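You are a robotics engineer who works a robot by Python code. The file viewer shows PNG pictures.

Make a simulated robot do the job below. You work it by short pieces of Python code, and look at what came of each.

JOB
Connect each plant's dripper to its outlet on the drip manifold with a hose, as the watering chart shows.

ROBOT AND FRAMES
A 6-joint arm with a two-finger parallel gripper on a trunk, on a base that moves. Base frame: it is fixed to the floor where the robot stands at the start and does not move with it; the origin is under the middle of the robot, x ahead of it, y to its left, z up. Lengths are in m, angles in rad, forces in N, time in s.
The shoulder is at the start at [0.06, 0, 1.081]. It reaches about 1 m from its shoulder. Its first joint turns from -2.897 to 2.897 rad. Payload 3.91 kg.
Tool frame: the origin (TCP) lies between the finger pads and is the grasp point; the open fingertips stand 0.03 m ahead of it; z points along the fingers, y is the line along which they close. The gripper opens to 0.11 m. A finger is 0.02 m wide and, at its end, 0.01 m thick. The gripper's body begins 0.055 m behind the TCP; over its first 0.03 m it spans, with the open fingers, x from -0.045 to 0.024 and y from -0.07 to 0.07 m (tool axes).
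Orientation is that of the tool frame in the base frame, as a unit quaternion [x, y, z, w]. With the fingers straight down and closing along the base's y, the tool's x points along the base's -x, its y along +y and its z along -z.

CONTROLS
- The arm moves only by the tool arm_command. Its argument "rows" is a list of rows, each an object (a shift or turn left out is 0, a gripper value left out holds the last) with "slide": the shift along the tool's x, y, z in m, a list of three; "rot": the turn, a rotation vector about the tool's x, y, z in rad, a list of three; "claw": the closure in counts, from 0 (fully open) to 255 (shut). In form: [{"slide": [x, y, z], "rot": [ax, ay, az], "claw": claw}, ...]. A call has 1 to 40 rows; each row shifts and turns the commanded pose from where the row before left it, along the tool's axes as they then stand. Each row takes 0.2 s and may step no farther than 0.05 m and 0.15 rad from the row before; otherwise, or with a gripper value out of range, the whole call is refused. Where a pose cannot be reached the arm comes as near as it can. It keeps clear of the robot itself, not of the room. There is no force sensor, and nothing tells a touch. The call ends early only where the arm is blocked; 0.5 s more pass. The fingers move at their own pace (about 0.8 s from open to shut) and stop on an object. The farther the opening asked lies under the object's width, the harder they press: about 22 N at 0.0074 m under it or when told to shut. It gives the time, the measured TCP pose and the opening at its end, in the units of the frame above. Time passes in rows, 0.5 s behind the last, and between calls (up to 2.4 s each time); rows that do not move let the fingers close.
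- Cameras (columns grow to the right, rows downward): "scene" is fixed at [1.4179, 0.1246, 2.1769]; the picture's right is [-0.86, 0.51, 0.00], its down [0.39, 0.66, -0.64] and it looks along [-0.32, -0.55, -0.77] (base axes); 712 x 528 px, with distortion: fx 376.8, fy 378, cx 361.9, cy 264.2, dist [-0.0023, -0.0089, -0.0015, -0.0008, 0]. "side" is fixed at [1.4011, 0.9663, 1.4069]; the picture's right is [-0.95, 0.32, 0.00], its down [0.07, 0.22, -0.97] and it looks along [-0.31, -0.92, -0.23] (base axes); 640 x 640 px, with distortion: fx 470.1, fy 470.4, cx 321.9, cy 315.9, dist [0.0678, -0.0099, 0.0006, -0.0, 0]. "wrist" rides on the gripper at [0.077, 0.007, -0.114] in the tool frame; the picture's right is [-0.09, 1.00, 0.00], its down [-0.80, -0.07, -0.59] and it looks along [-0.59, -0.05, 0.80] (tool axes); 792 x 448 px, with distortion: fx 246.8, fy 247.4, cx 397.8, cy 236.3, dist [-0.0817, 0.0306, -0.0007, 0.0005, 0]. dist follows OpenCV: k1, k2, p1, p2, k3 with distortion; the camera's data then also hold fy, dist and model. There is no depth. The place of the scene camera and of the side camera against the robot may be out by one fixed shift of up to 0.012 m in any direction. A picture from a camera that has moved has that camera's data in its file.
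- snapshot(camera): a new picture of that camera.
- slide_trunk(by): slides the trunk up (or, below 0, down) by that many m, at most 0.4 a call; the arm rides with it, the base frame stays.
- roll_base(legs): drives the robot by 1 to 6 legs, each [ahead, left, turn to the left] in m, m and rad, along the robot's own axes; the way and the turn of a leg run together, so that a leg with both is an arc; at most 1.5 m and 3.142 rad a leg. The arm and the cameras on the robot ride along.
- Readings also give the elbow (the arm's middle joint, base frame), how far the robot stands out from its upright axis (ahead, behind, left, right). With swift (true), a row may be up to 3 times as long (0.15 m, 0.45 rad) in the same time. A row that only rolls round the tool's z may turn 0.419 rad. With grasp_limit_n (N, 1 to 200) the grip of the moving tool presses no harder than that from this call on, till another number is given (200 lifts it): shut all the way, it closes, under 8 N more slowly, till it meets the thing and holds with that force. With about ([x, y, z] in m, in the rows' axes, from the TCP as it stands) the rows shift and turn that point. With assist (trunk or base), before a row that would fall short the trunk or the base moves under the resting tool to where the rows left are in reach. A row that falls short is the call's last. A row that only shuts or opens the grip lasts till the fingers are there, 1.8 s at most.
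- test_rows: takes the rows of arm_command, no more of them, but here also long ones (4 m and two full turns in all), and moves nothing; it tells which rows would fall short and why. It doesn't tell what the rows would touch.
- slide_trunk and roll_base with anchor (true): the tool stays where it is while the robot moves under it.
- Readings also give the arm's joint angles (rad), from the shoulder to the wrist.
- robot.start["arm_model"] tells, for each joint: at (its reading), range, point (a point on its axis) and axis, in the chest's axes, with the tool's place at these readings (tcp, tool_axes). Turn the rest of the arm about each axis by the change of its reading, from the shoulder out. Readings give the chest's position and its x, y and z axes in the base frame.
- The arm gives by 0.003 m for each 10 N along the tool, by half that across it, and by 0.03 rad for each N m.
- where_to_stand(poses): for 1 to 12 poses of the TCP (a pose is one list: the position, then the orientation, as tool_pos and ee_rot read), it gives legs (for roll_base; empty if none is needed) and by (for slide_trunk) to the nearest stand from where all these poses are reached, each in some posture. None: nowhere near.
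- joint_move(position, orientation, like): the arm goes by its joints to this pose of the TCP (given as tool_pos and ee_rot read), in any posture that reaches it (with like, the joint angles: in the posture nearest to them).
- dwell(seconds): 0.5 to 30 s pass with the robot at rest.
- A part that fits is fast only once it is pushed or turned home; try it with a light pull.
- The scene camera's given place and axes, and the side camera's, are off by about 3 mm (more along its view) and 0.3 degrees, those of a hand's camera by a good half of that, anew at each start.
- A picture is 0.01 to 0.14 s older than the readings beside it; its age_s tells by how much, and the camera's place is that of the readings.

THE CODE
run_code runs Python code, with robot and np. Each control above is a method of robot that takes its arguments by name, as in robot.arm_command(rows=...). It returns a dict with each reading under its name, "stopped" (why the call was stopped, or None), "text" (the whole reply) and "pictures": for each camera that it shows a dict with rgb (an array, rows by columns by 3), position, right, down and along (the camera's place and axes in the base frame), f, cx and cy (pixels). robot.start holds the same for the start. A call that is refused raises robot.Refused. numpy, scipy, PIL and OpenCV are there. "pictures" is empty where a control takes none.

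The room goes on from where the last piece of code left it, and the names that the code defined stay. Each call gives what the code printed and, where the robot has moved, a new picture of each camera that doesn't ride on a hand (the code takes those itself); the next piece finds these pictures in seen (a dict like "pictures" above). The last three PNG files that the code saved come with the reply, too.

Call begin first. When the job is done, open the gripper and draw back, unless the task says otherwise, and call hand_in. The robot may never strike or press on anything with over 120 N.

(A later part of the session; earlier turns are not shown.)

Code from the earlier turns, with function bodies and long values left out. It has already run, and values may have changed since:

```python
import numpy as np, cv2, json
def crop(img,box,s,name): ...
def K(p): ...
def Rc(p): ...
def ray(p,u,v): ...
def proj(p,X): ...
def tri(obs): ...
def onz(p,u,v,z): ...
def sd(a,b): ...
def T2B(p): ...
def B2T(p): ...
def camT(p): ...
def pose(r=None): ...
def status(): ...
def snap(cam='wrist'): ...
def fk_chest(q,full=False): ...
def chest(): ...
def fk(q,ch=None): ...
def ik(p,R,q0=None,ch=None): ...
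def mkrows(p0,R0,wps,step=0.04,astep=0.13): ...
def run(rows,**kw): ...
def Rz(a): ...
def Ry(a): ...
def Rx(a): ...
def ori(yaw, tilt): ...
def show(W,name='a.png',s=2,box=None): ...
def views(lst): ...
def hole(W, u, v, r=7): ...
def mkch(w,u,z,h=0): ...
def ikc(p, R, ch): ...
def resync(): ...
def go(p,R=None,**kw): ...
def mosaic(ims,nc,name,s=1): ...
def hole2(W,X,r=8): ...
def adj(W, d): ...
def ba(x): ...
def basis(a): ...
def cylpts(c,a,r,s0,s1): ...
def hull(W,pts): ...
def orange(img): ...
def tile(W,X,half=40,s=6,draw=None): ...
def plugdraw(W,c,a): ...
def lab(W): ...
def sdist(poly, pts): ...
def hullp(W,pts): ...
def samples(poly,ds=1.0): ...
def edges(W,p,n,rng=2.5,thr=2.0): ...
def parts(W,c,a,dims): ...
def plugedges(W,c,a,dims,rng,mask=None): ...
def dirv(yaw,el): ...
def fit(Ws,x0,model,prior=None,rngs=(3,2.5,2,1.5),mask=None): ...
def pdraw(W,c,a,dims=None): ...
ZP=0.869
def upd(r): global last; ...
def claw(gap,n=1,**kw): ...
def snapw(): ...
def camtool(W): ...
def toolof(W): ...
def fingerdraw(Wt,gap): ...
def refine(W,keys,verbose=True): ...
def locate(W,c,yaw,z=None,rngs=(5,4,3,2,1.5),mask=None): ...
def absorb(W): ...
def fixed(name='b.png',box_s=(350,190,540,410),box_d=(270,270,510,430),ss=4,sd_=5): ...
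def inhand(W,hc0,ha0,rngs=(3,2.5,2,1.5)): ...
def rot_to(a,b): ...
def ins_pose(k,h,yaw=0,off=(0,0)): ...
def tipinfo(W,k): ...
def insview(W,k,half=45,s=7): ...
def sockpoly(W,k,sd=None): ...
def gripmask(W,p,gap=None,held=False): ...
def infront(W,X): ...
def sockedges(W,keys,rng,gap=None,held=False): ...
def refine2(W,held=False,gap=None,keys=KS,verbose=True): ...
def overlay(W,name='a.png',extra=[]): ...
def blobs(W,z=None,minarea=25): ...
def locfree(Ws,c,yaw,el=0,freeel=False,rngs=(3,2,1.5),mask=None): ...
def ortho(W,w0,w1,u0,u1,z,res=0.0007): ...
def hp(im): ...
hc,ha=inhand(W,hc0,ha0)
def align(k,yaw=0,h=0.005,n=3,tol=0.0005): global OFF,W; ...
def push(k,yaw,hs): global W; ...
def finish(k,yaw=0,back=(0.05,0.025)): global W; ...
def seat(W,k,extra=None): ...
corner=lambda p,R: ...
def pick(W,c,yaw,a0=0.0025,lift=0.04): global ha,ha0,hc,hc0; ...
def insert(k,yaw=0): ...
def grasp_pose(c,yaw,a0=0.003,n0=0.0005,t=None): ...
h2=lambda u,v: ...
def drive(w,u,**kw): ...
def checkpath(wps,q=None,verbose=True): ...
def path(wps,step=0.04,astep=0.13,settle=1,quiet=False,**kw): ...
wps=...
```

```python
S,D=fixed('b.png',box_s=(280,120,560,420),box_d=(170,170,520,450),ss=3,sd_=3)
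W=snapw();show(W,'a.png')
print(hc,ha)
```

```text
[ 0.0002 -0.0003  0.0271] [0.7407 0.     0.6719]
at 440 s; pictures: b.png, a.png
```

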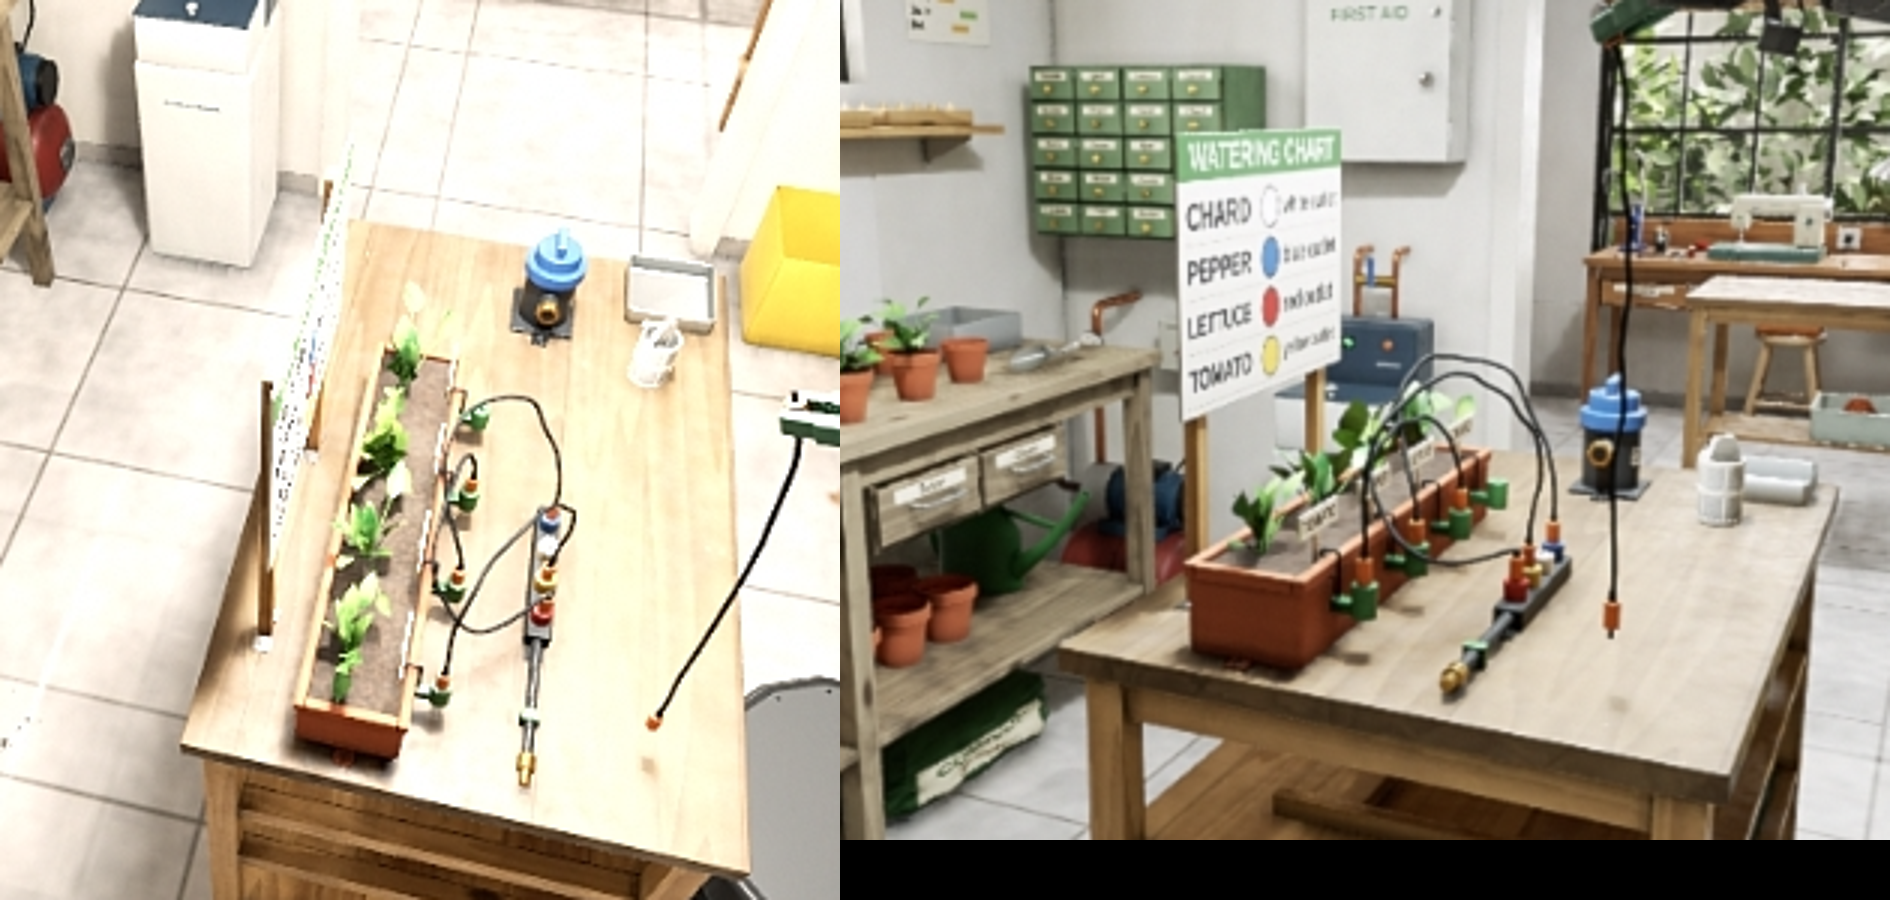

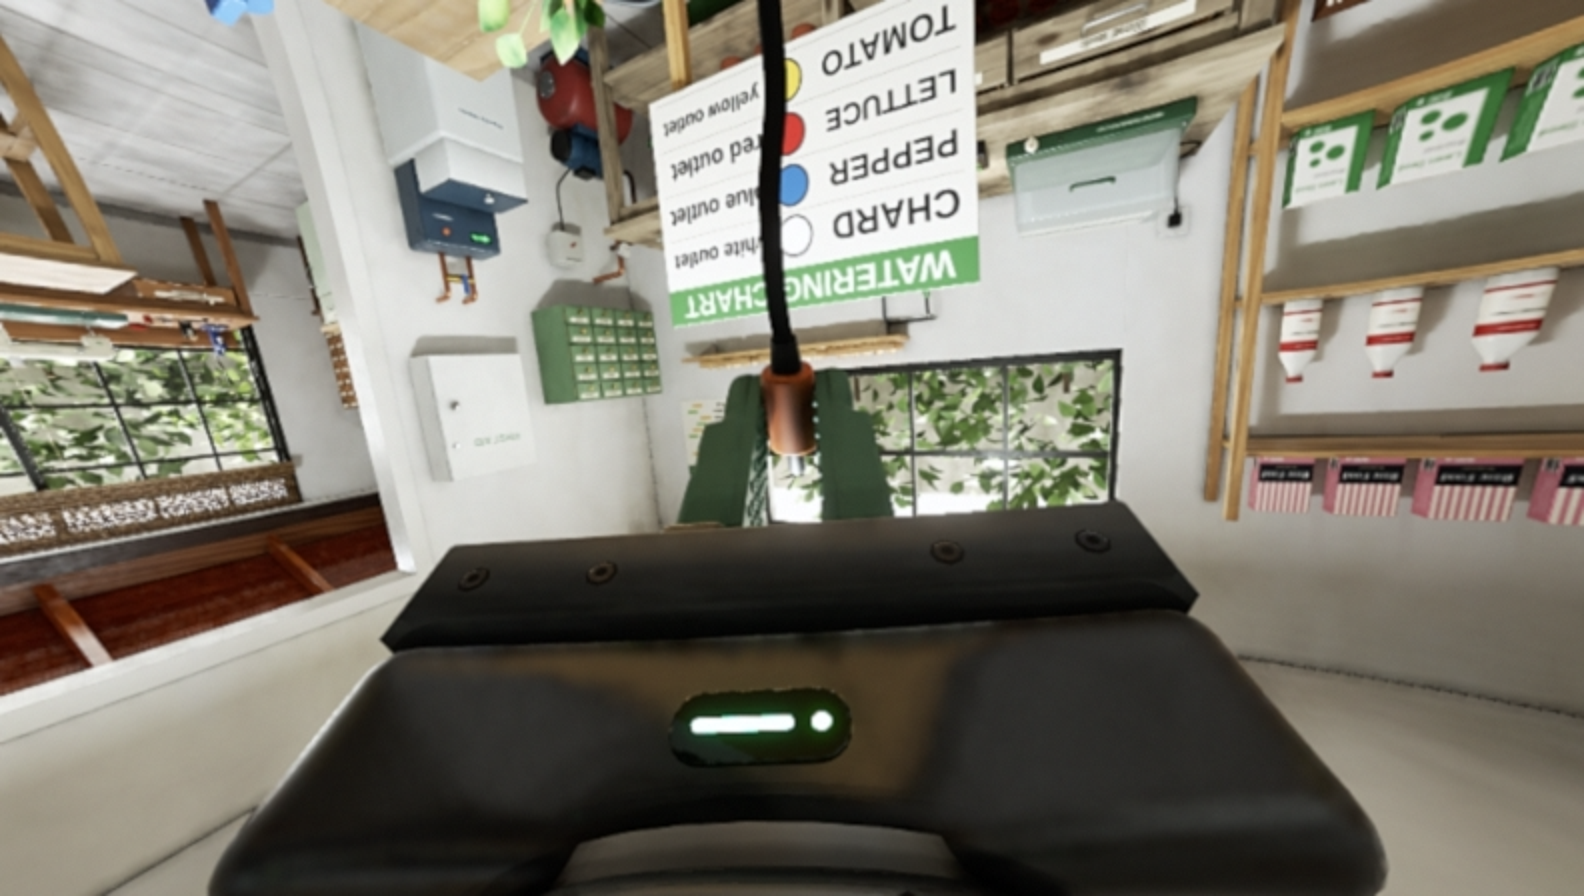

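```python
wps=[((0.61,0.45,1.455),ori(-20,65)),((0.61,0.455,1.432),ori(-20,65),0.008),((0.61,0.41,1.415),ori(-28,62),0.012),((0.605,0.33,1.385),ori(-40,58),0.02)]
print(checkpath(wps+[((0.605,0.17,1.28),ori(-62,45)),((0.61,0.02,1.13),ori(-85,28)),((0.61,-0.07,0.98),ori(-90,8)),((0.61,-0.10,0.892),ori(-90,0))]))
```

```text
chk [0.61  0.45  1.455] [-0.97  0.43  0.    1.05 -1.1   1.37  1.38] err 0.0 j6 1.37 1.41
  chk [0.61  0.455 1.432] [-0.97  0.44  0.    1.11 -1.12  1.35  1.44] err 0.0 j6 1.35 1.35
  chk [0.61  0.41  1.415] [-0.93  0.42  0.    1.16 -1.08  1.43  1.5 ] err 0.0 j6 1.36 1.43
  chk [0.605 0.33  1.385] [-0.83  0.36  0.    1.27 -1.01  1.49  1.6 ] err 0.0 j6 1.44 1.49
  chk [0.605 0.17  1.28 ] [-0.51  0.33  0.    1.48 -0.8   1.41  1.75] err 0.0 j6 1.41 1.49
  chk [0.61 0.02 1.13] [-0.1   0.49  0.    1.57 -0.54  1.15  1.82] err 0.0 j6 1.15 1.38
  chk [ 0.61 -0.07  0.98] [ 0.2   0.74  0.    1.53 -0.18  0.86  1.48] err 0.0 j6 0.86 1.1
  chk [ 0.61  -0.1    0.892] [0.31 0.92 0.   1.45 0.   0.77 1.25] err 0.0 j6 0.77 0.84
8.083192954263568e-08
at 440 s; pictures: none, as the robot has not moved
```

```python
path(wps[:1],step=0.015,settle=3)
robot.dwell(seconds=2)
path(wps[1:],step=0.02,settle=2)
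S,D=fixed('b.png',box_s=(340,200,560,420),box_d=(270,250,520,450),ss=4,sd_=4)
```

```text
err [ 1.1 -1.  -0.1] [-3.9  0.1 -2.7] q [-0.969, 0.429, 0.0, 1.051, -1.105, 1.379, 1.375] gap 0.0146
  err [ 0.9 -1.1 -0.9] [-4.6 -5.1 -2.7] q [-0.826, 0.356, 0.0, 1.279, -1.019, 1.492, 1.597] gap 0.0146
at 448 s; pictures: scene, side, b.png
```

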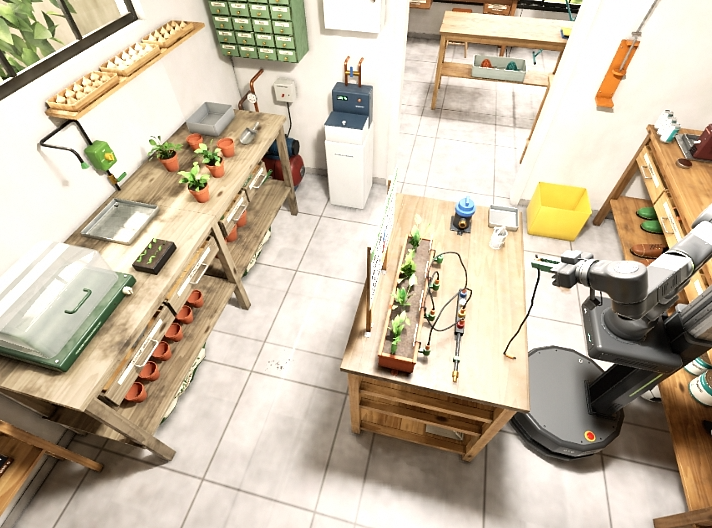

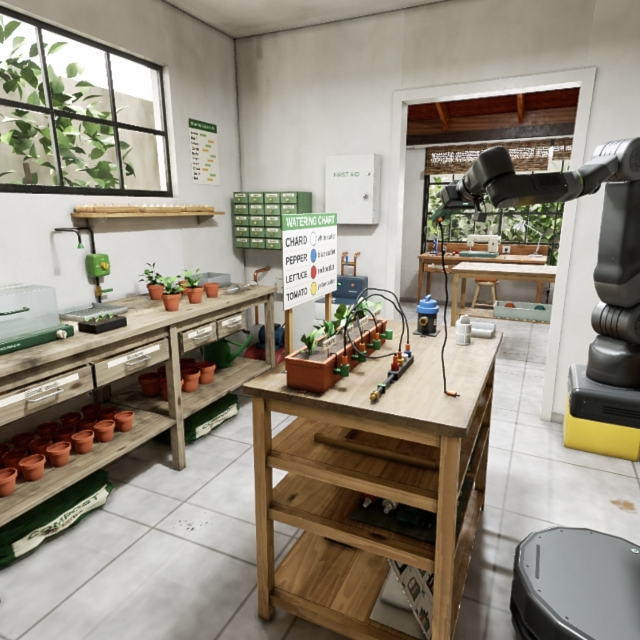

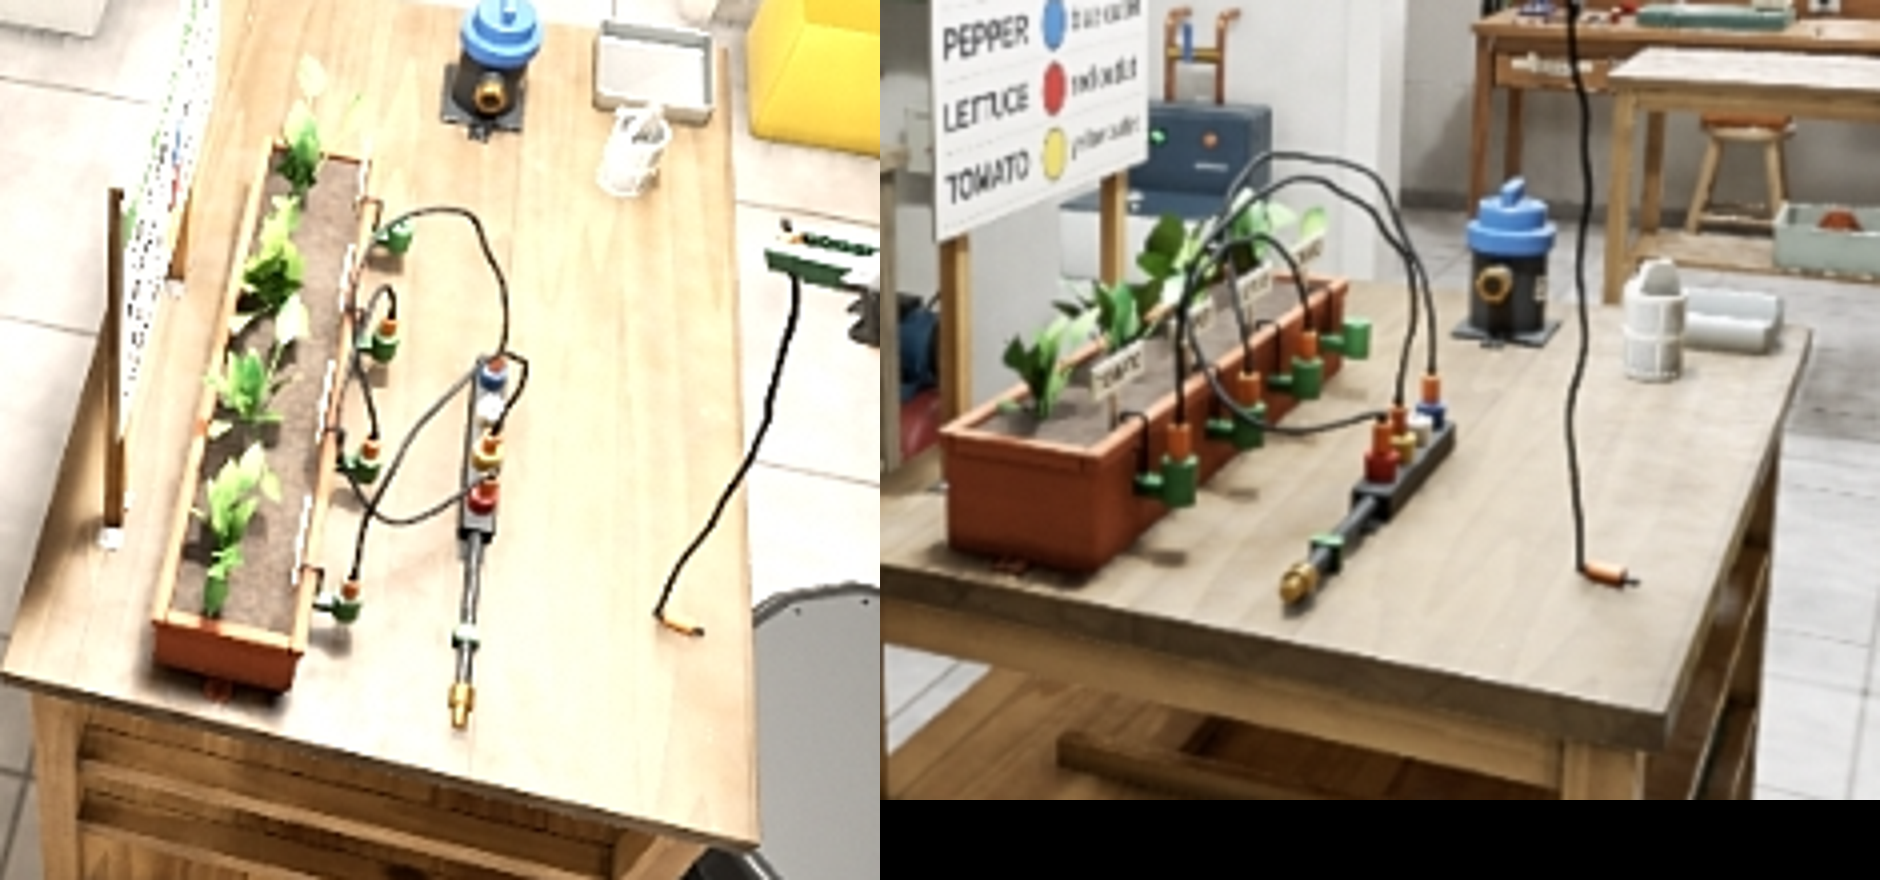

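```python
path([((0.61,0.24,1.365),ori(-50,52),0.02),((0.615,0.15,1.31),ori(-62,45),0.02)],settle=2)
S,D=fixed('b.png',box_s=(340,200,560,420),box_d=(270,250,520,450),ss=4,sd_=4)
```

```text
err [-0.1  0.3  0.6] [ 0.2 -0.2 -3.1] q [-0.461, 0.316, 0.0, 1.41, -0.792, 1.44, 1.658] gap 0.0146
at 453 s; pictures: scene, side, b.png
```

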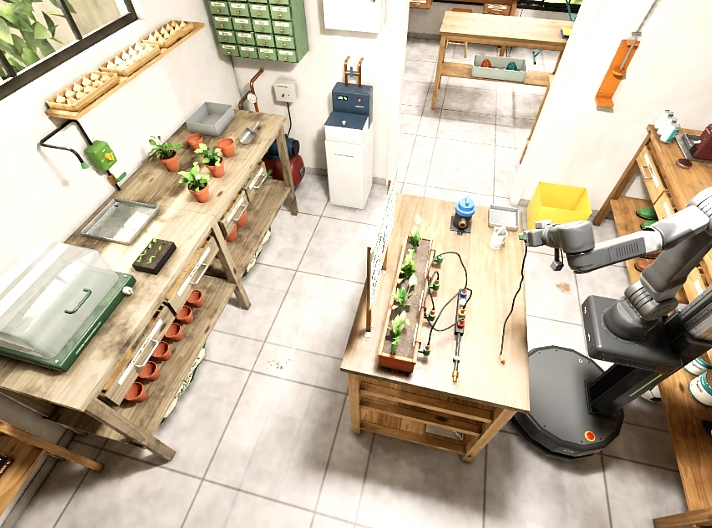

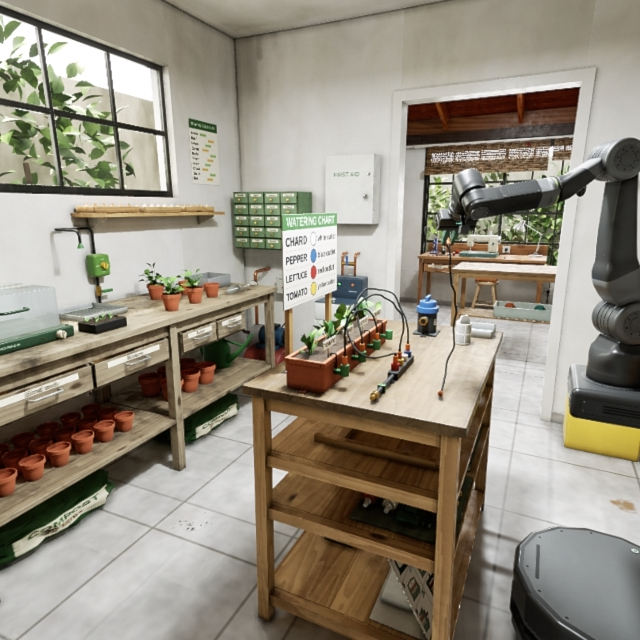

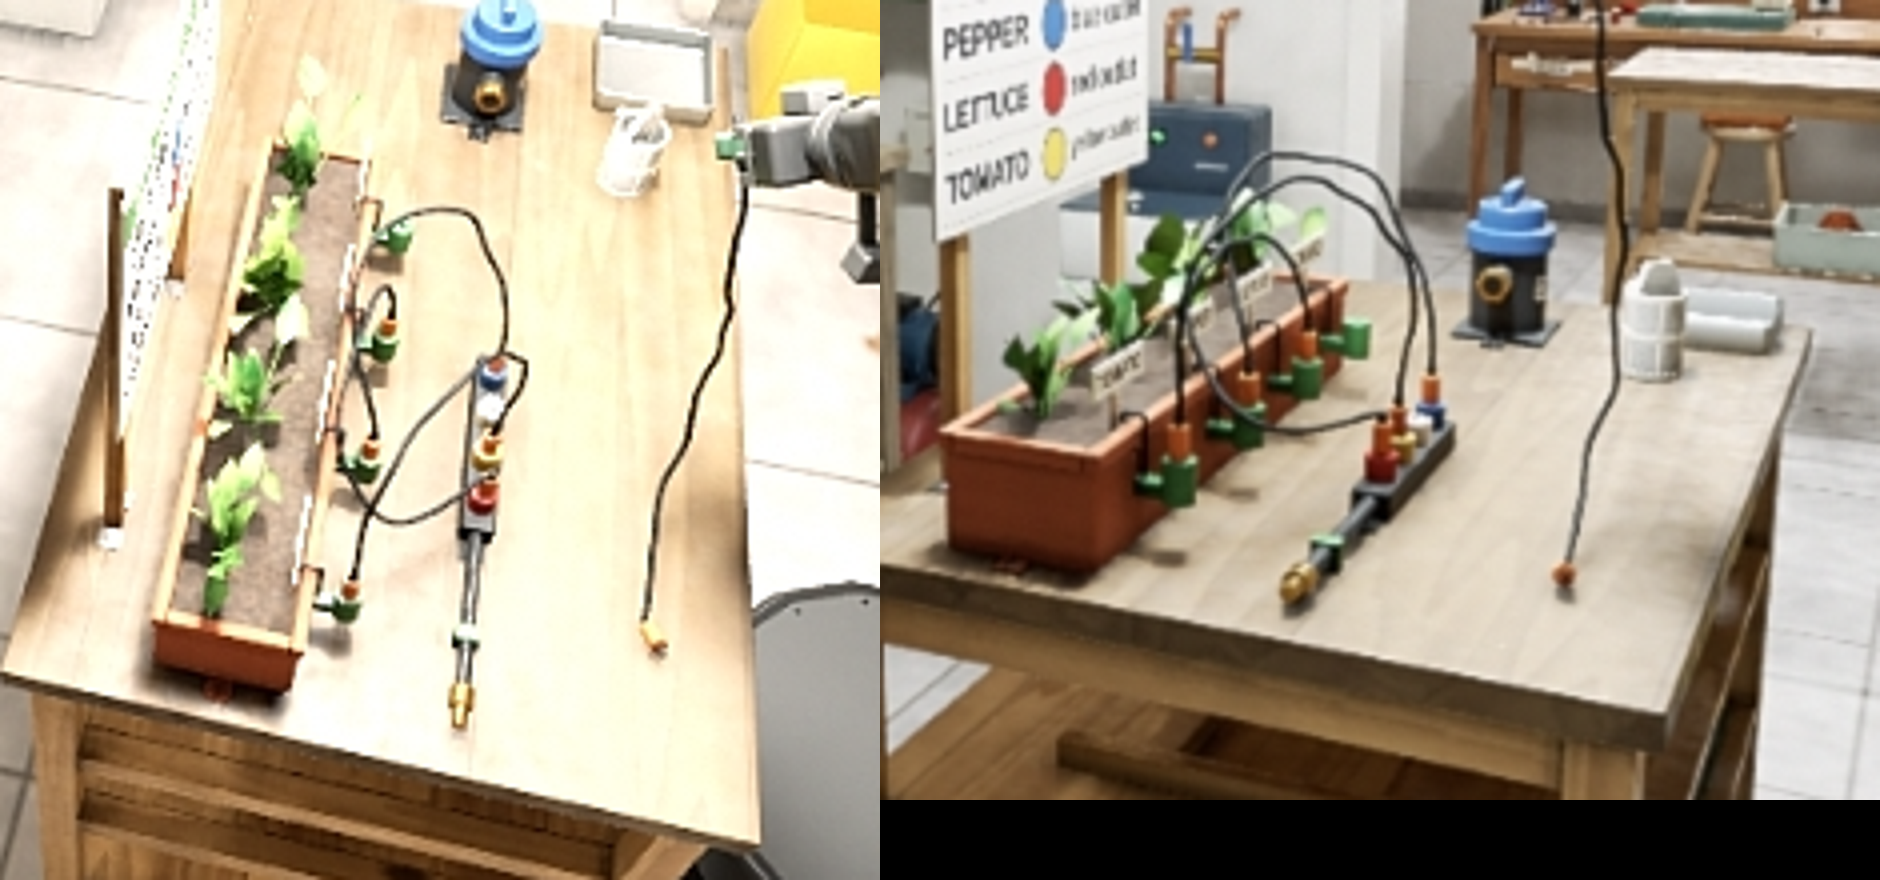

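```python
path([((0.615,0.02,1.19),ori(-80,30),0.025),((0.615,-0.07,1.03),ori(-90,10),0.025),((0.615,-0.10,0.93),ori(-90,0),0.02)],settle=2)
S,D=fixed('b.png',box_s=(340,200,560,420),box_d=(270,250,520,450),ss=4,sd_=4)
W=snapw();show(W,'a.png')
```

```text
err [ 1.2 -1.   0.3] [-0.8 -1.8  0.9] q [0.307, 0.855, 0.0, 1.431, 0.0, 0.852, 1.258] gap 0.0147
at 461 s; pictures: scene, side, b.png, a.png
```

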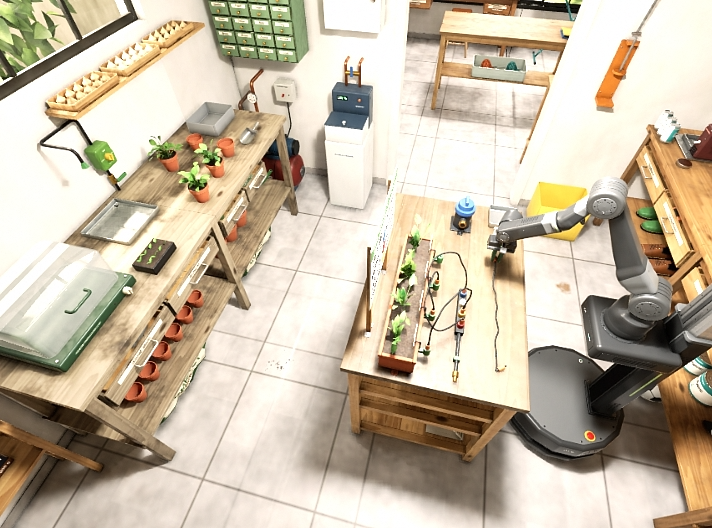

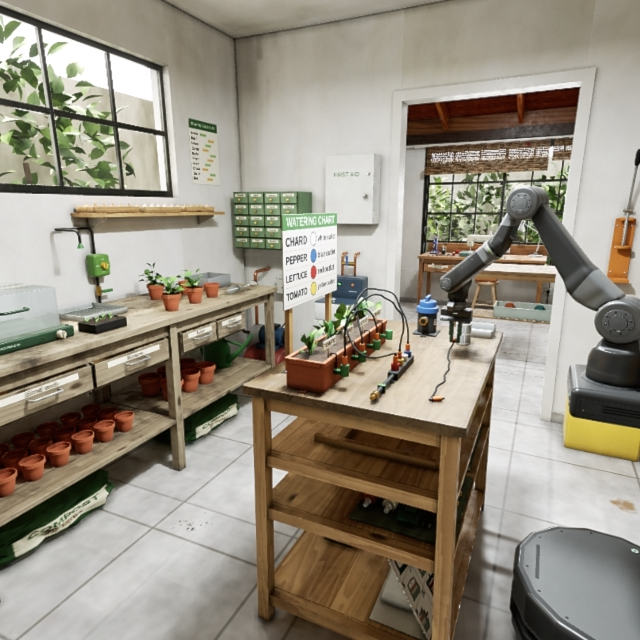

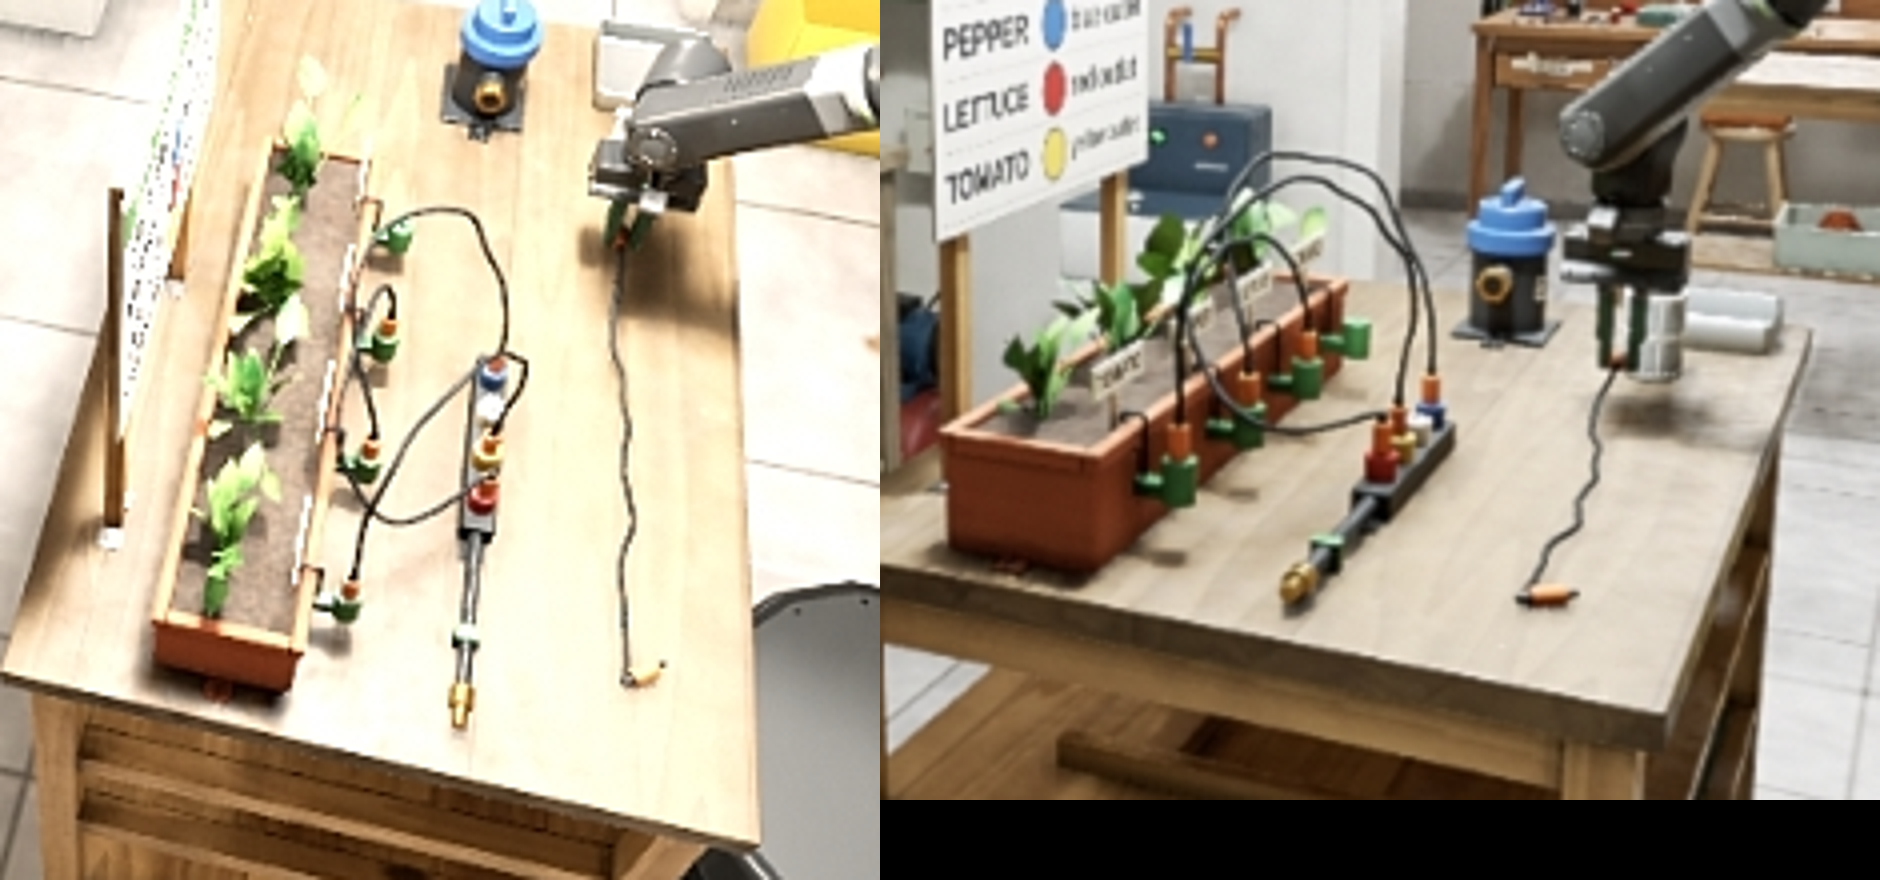

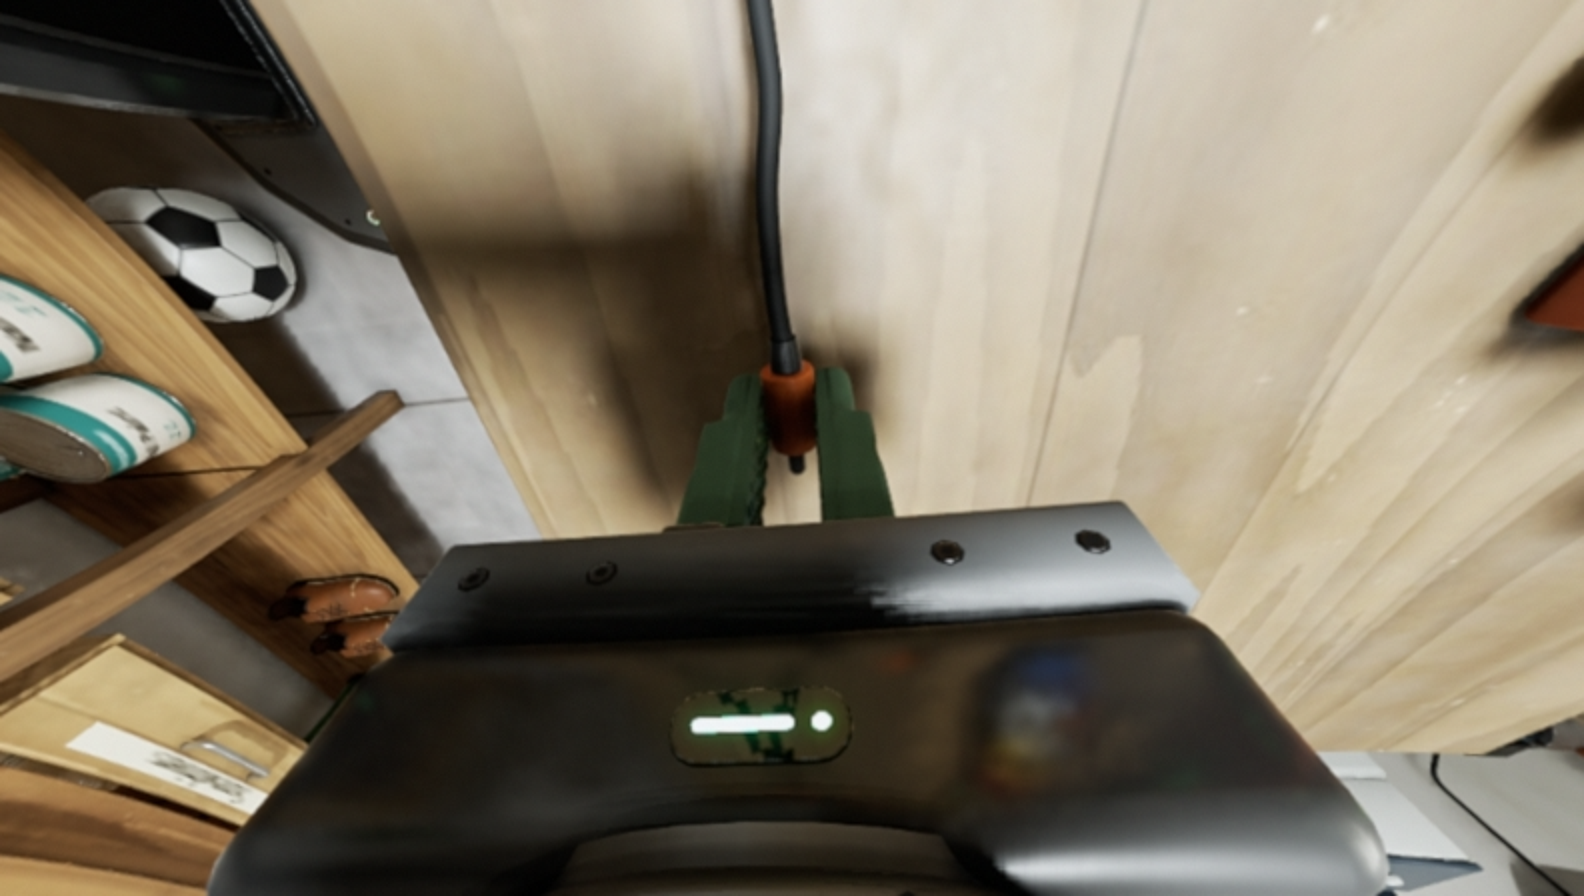

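```python
path([((0.617,-0.12,0.905),ori(-90,0),0.012),((0.617,-0.122,0.894),ori(-90,0),0.005)],settle=2)
claw(0.035,2)
go((0.617,-0.11,0.99),ori(-90,0),step=0.02,settle=1)
W=snapw();show(W,'a.png');print(blobs(W))
r=upd(robot.slide_trunk(by=-0.22,anchor=True));status();resync()
```

```text
err [ 2.2 -0.6  2.4] [-0.8 -1.8  0.9] q [0.342, 0.932, 0.0, 1.401, 0.002, 0.805, 1.222] gap 0.0147
  claw 174 gap 0.035
  err [-0.2  0.7  1.6] [ 1.1 -2.6  0.9] q [0.323, 0.764, 0.0, 1.384, 0.002, 0.991, 1.243] gap 0.035
[(array([ 0.8408, -0.0397,  0.869 ]), np.int32(28)), (array([ 0.8468, -0.0543,  0.869 ]), np.int32(91)), (array([ 0.8936, -0.1237,  0.869 ]), np.int32(39)), (array([ 0.6139, -0.1425,  0.869 ]), np.int32(872)), (array([ 0.9865, -0.2033,  0.869 ]), np.int32(185)), (array([ 0.2119, -0.1337,  0.869 ]), np.int32(27)), (array([ 0.5697, -0.2348,  0.869 ]), np.int32(48)), (array([ 0.0856, -0.2252,  0.869 ]), np.int32(1263))]
t 469.1 p [ 0.6176 -0.1096  0.9925] x [-0.0009  1.      0.0011] y [1.     0.0009 0.0026] z [ 0.0026  0.0011 -1.    ] gap 0.035 q [0.323, 0.541, 0.0, 1.077, 0.002, 1.522, 1.244] base [0.0694 0.1261] -0.007 chest z 0.8698
at 469 s; pictures: scene, side, a.png
```

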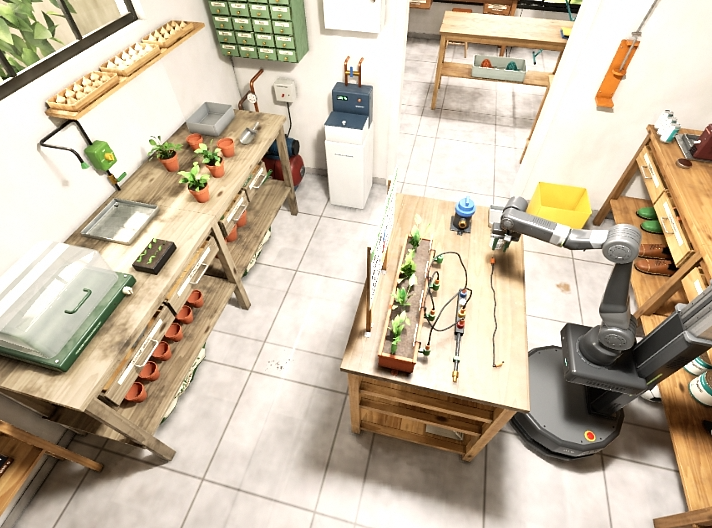

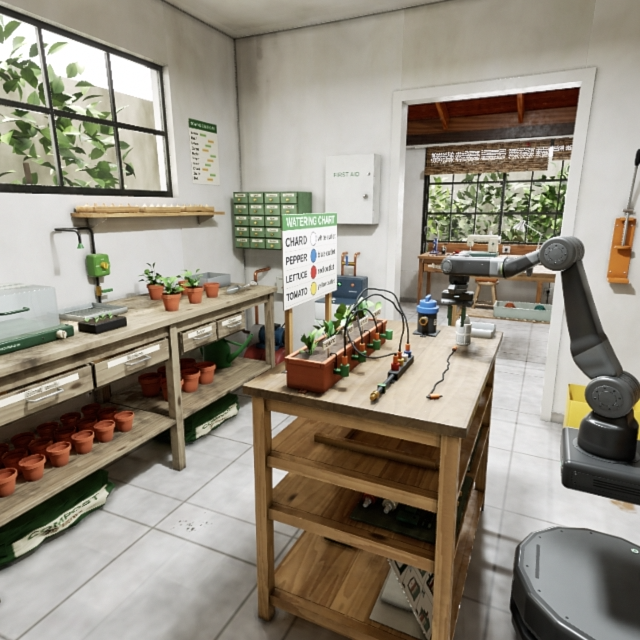

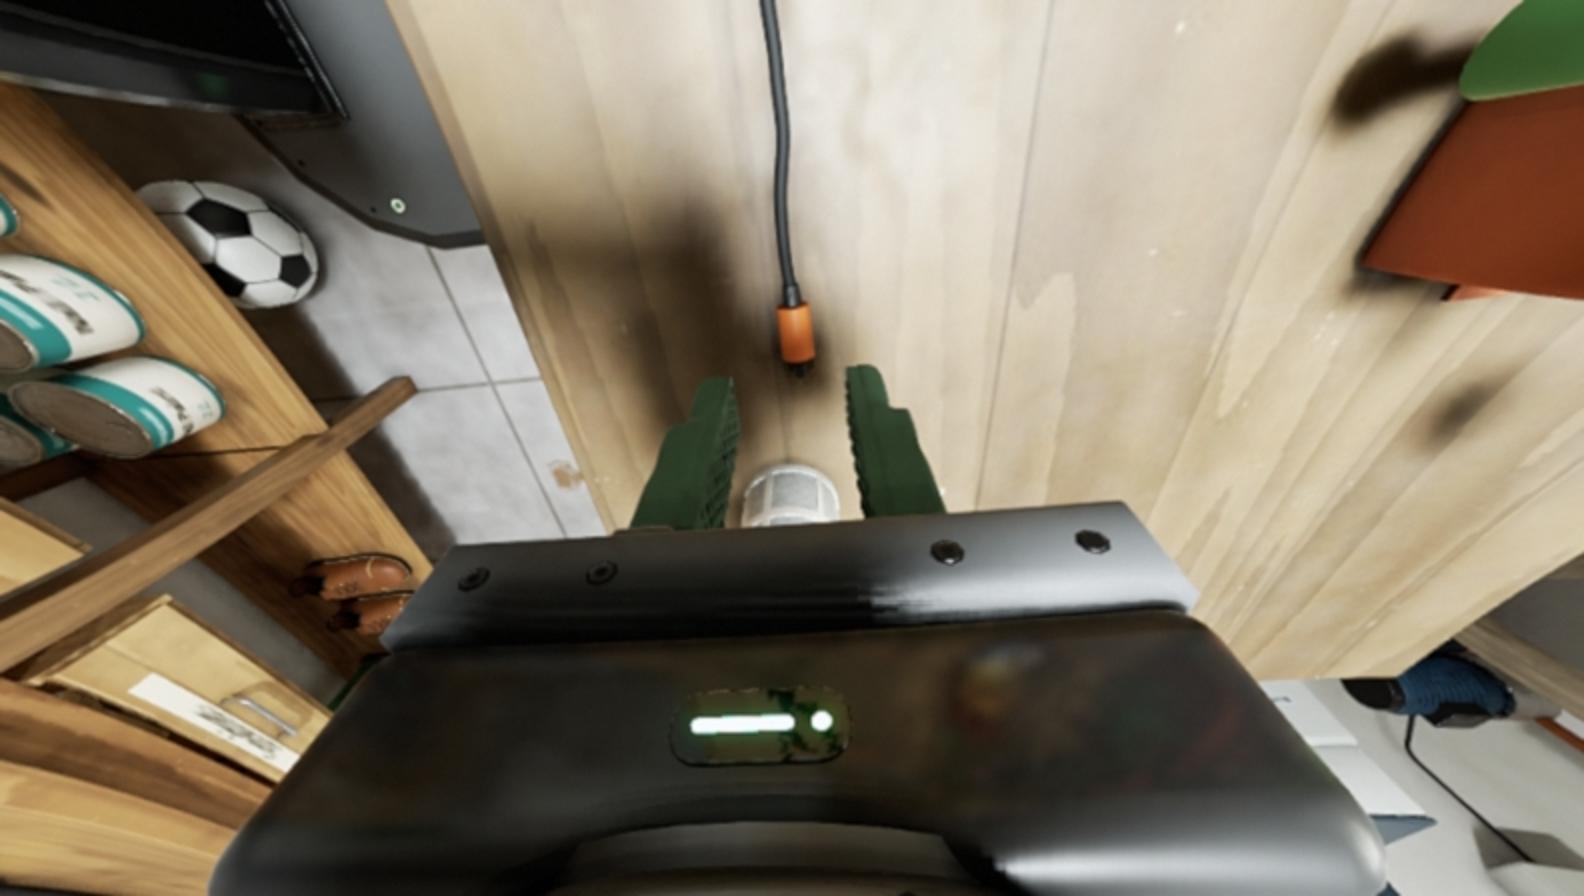

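```python
W=snapw();print(blobs(W))
c,yaw=locate(W,np.array([0.617,-0.122,ZP]),-90,rngs=(8,5,4,3,2,1.5))
TILT=45
p,R=grasp_pose(c,yaw)
hc=np.array([0,0,0.0275]);ha=np.array([0.7071,0,0.7071])
hov=p+[0,0,0.06]
wps=[((0.617,-0.09,1.0),ori(-10,0)),((0.617,-0.09,1.0),ori(60,-10)),(hov,R),(p,R),(p+[0,0,0.04],R),((0.62,-0.13,1.02),ori(90,-25)),((0.64,-0.13,1.04),ori(80,10)),((0.70,-0.11,1.04),ori(40,35)),((0.79,-0.06,1.02),ori(0,45)),ins_pose('cha',0.012),ins_pose('cha',-0.02)]
print(checkpath(wps))
```

```text
[(array([ 0.8435, -0.0517,  0.869 ]), np.int32(101)), (array([ 0.5223, -0.0569,  0.869 ]), np.int32(712)), (array([ 0.8914, -0.1227,  0.869 ]), np.int32(32)), (array([ 0.6128, -0.1421,  0.869 ]), np.int32(900)), (array([ 0.984 , -0.2014,  0.869 ]), np.int32(189)), (array([ 0.2131, -0.129 ,  0.869 ]), np.int32(78)), (array([ 0.569, -0.234,  0.869]), np.int32(57)), (array([ 0.0848, -0.2237,  0.869 ]), np.int32(1307))]
  plug [ 0.6185 -0.1217  0.869 ] yaw -89.3 rms 0.27
  chk [ 0.617 -0.09   1.   ] [ 0.28  0.52  0.    1.09 -0.    1.53 -0.12] err 0.0 j6 1.52 1.53
  chk [ 0.617 -0.09   1.   ] [ 0.22  0.53  0.    1.1  -0.17  1.56 -1.27] err 0.0 j6 1.55 1.58
  chk [ 0.618 -0.103  0.951] [ 0.08  0.53  0.    1.53 -0.87  1.17 -1.27] err 0.0 j6 1.17 1.51
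  chk [ 0.618 -0.103  0.891] [ 0.08  0.61  0.    1.61 -0.94  1.07 -1.13] err 0.0 j6 1.07 1.15
  chk [ 0.618 -0.103  0.931] [ 0.08  0.55  0.    1.56 -0.89  1.13 -1.22] err 0.0 j6 1.07 1.13
  chk [ 0.62 -0.13  1.02] [ 0.21  0.49  0.    1.2  -0.44  1.37 -1.71] err 0.0 j6 1.15 1.37
  chk [ 0.64 -0.13  1.04] [ 0.4   0.63  0.    0.79  0.17  1.76 -1.78] err 0.0 j6 1.42 1.76
  chk [ 0.7  -0.11  1.04] [ 0.47  0.6   0.    0.86  0.56  1.44 -1.18] err 0.0 j6 1.44 1.75
  chk [ 0.79 -0.06  1.02] [ 0.22  0.57  0.    1.08  0.24  0.73 -0.34] err 0.0 j6 0.73 1.35
  chk [ 0.837 -0.04   0.992] [ 0.17  0.68  0.    1.    0.19  0.7  -0.27] err 0.0 j6 0.7 0.73
  chk [ 0.837 -0.04   0.96 ] [ 0.17  0.7   0.    1.05  0.21  0.63 -0.29] err 0.0 j6 0.63 0.69
1.5975795634730854e-08
at 469 s; pictures: none, as the robot has not moved
```

```python
claw(0.03,0)
path(wps[:3],step=0.03,settle=3)
W=snapw()
W=pick(W,c,yaw)
show(W,'b.png')
```

```text
claw 185 gap 0.0309
  err [0.3 0.6 0.1] [ 2.3  2.3 -1.3] q [0.079, 0.531, 0.0, 1.534, -0.871, 1.168, -1.265] gap 0.0309
  plug [ 0.6196 -0.1209  0.869 ] yaw -88.8 rms 0.21
  err [-0.2 -0.1 -1.1] [ 1.7  5.  -3.8] q [0.08, 0.588, 0.0, 1.602, -0.922, 1.082, -1.162] gap 0.0309
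  plug [ 0.6189 -0.1207  0.869 ] yaw -88.9 rms 0.21
  err [ 0.8 -1.2  0.3] [ 1.7  5.  -1.9] q [0.086, 0.609, 0.0, 1.618, -0.939, 1.058, -1.133] gap 0.0309
  corner 0.8597 0.86
  plug [ 0.619  -0.1209  0.869 ] yaw -88.8 rms 0.34
  free [ 0.6192 -0.1222  0.8655] yaw -88.7 el -0.0 rms 0.24
  in hand [-0.0012  0.0007  0.0261] [ 0.7077 -0.0033  0.7065]
  claw 255 gap 0.0143
  err [-1.9 -0.9 -0.3] [-3.5 -0.9  1.3] q [0.08, 0.552, 0.0, 1.58, -0.906, 1.114, -1.213] gap 0.0143
  inhand [-0.8 -0.1 26.5] shift [ 0.51 -0.11] rms 0.3
at 482 s; pictures: scene, side, a.png, b.png
```

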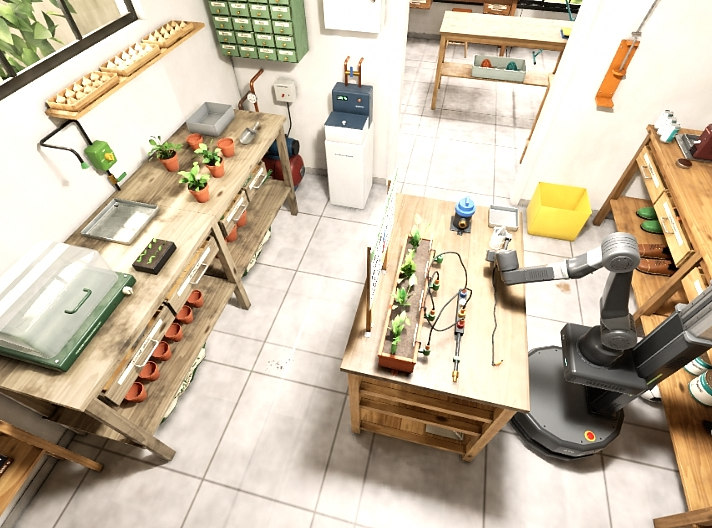

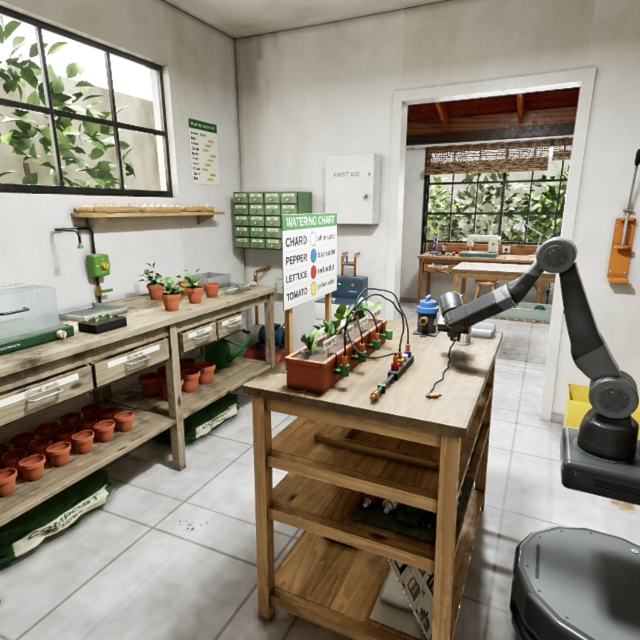

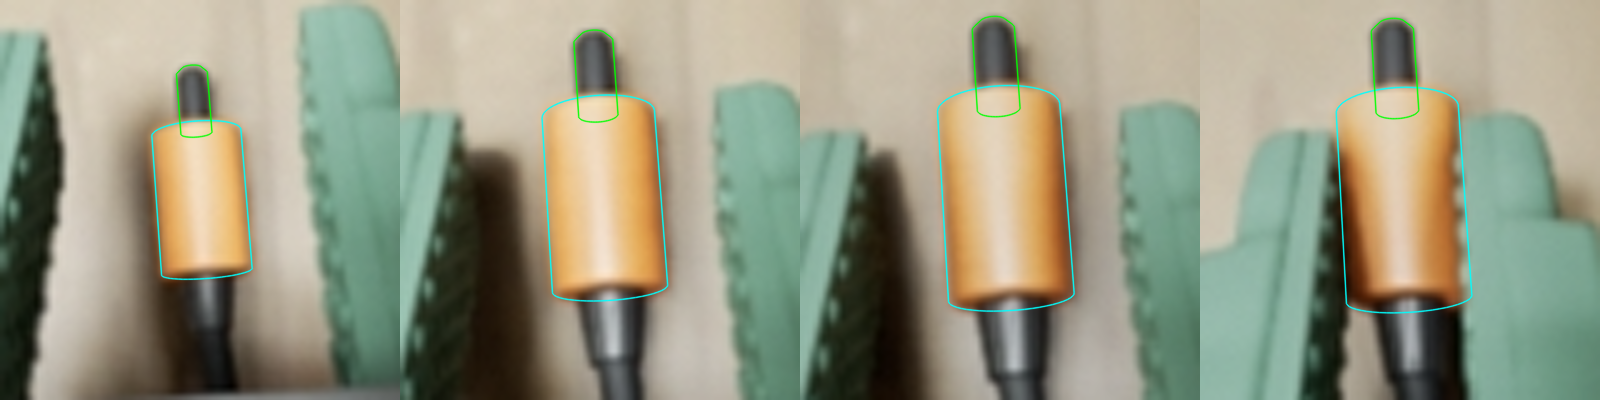

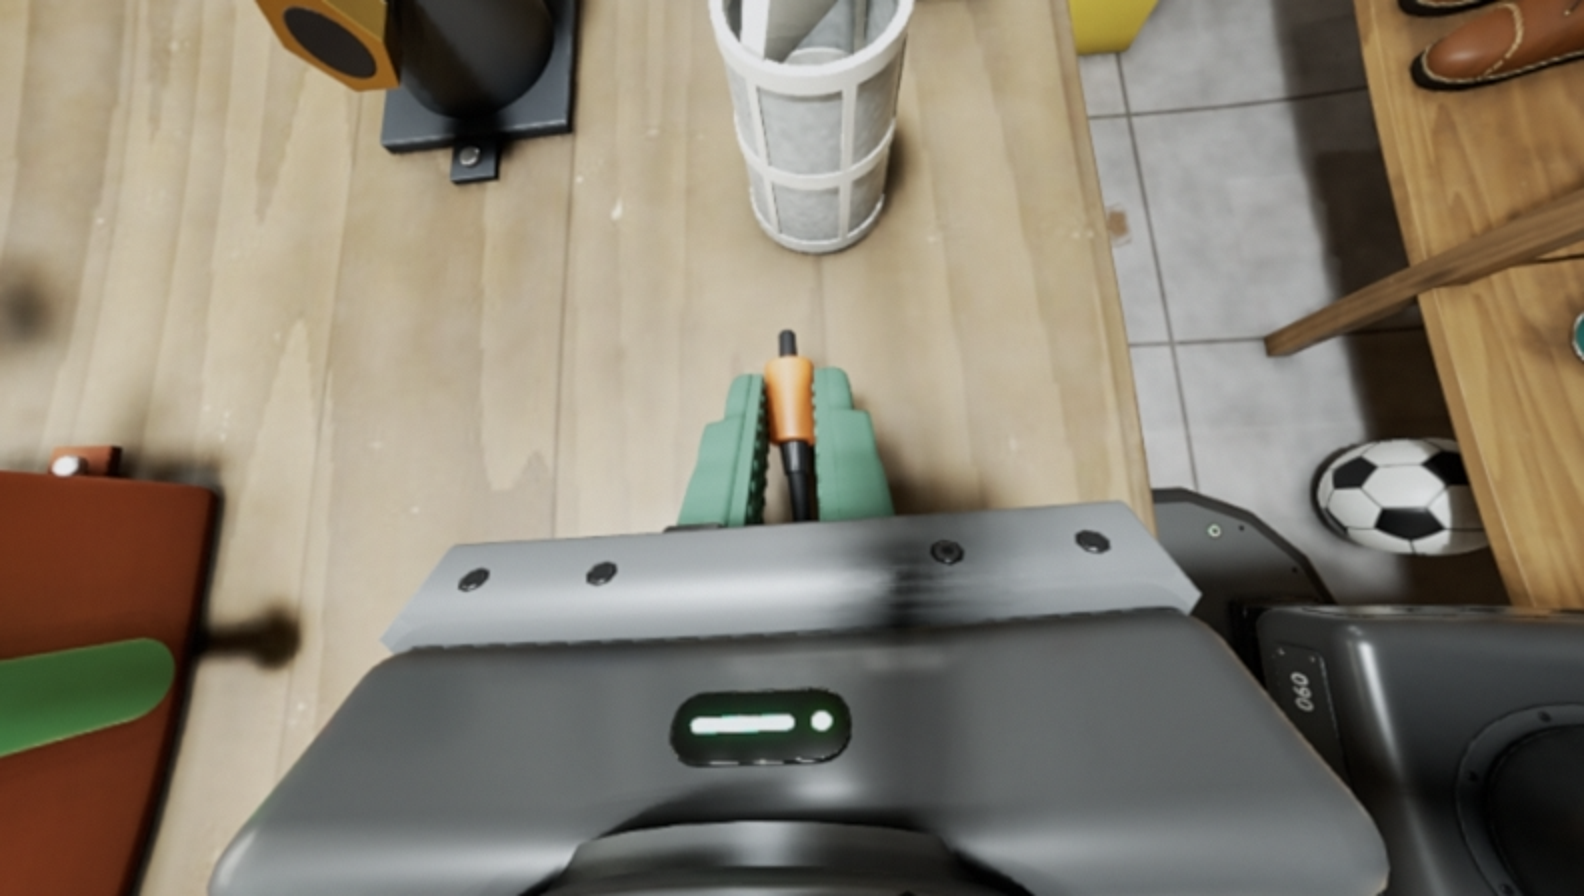

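```python
path([((0.62,-0.12,1.0),ori(90,-35),0.02),((0.62,-0.14,1.05),ori(88,-15),0.02),((0.63,-0.15,1.08),ori(80,10),0.02),((0.68,-0.14,1.08),ori(40,35),0.02)],astep=0.1,settle=2)
S,D=fixed('b.png',box_s=(340,200,560,420),box_d=(270,250,520,450),ss=4,sd_=4)
```

```text
err [-0.  -0.5  0.7] [ 1.1 -2.9  0.3] q [0.539, 0.59, 0.0, 0.766, 0.579, 1.56, -1.183] gap 0.0144
at 488 s; pictures: scene, side, b.png
```

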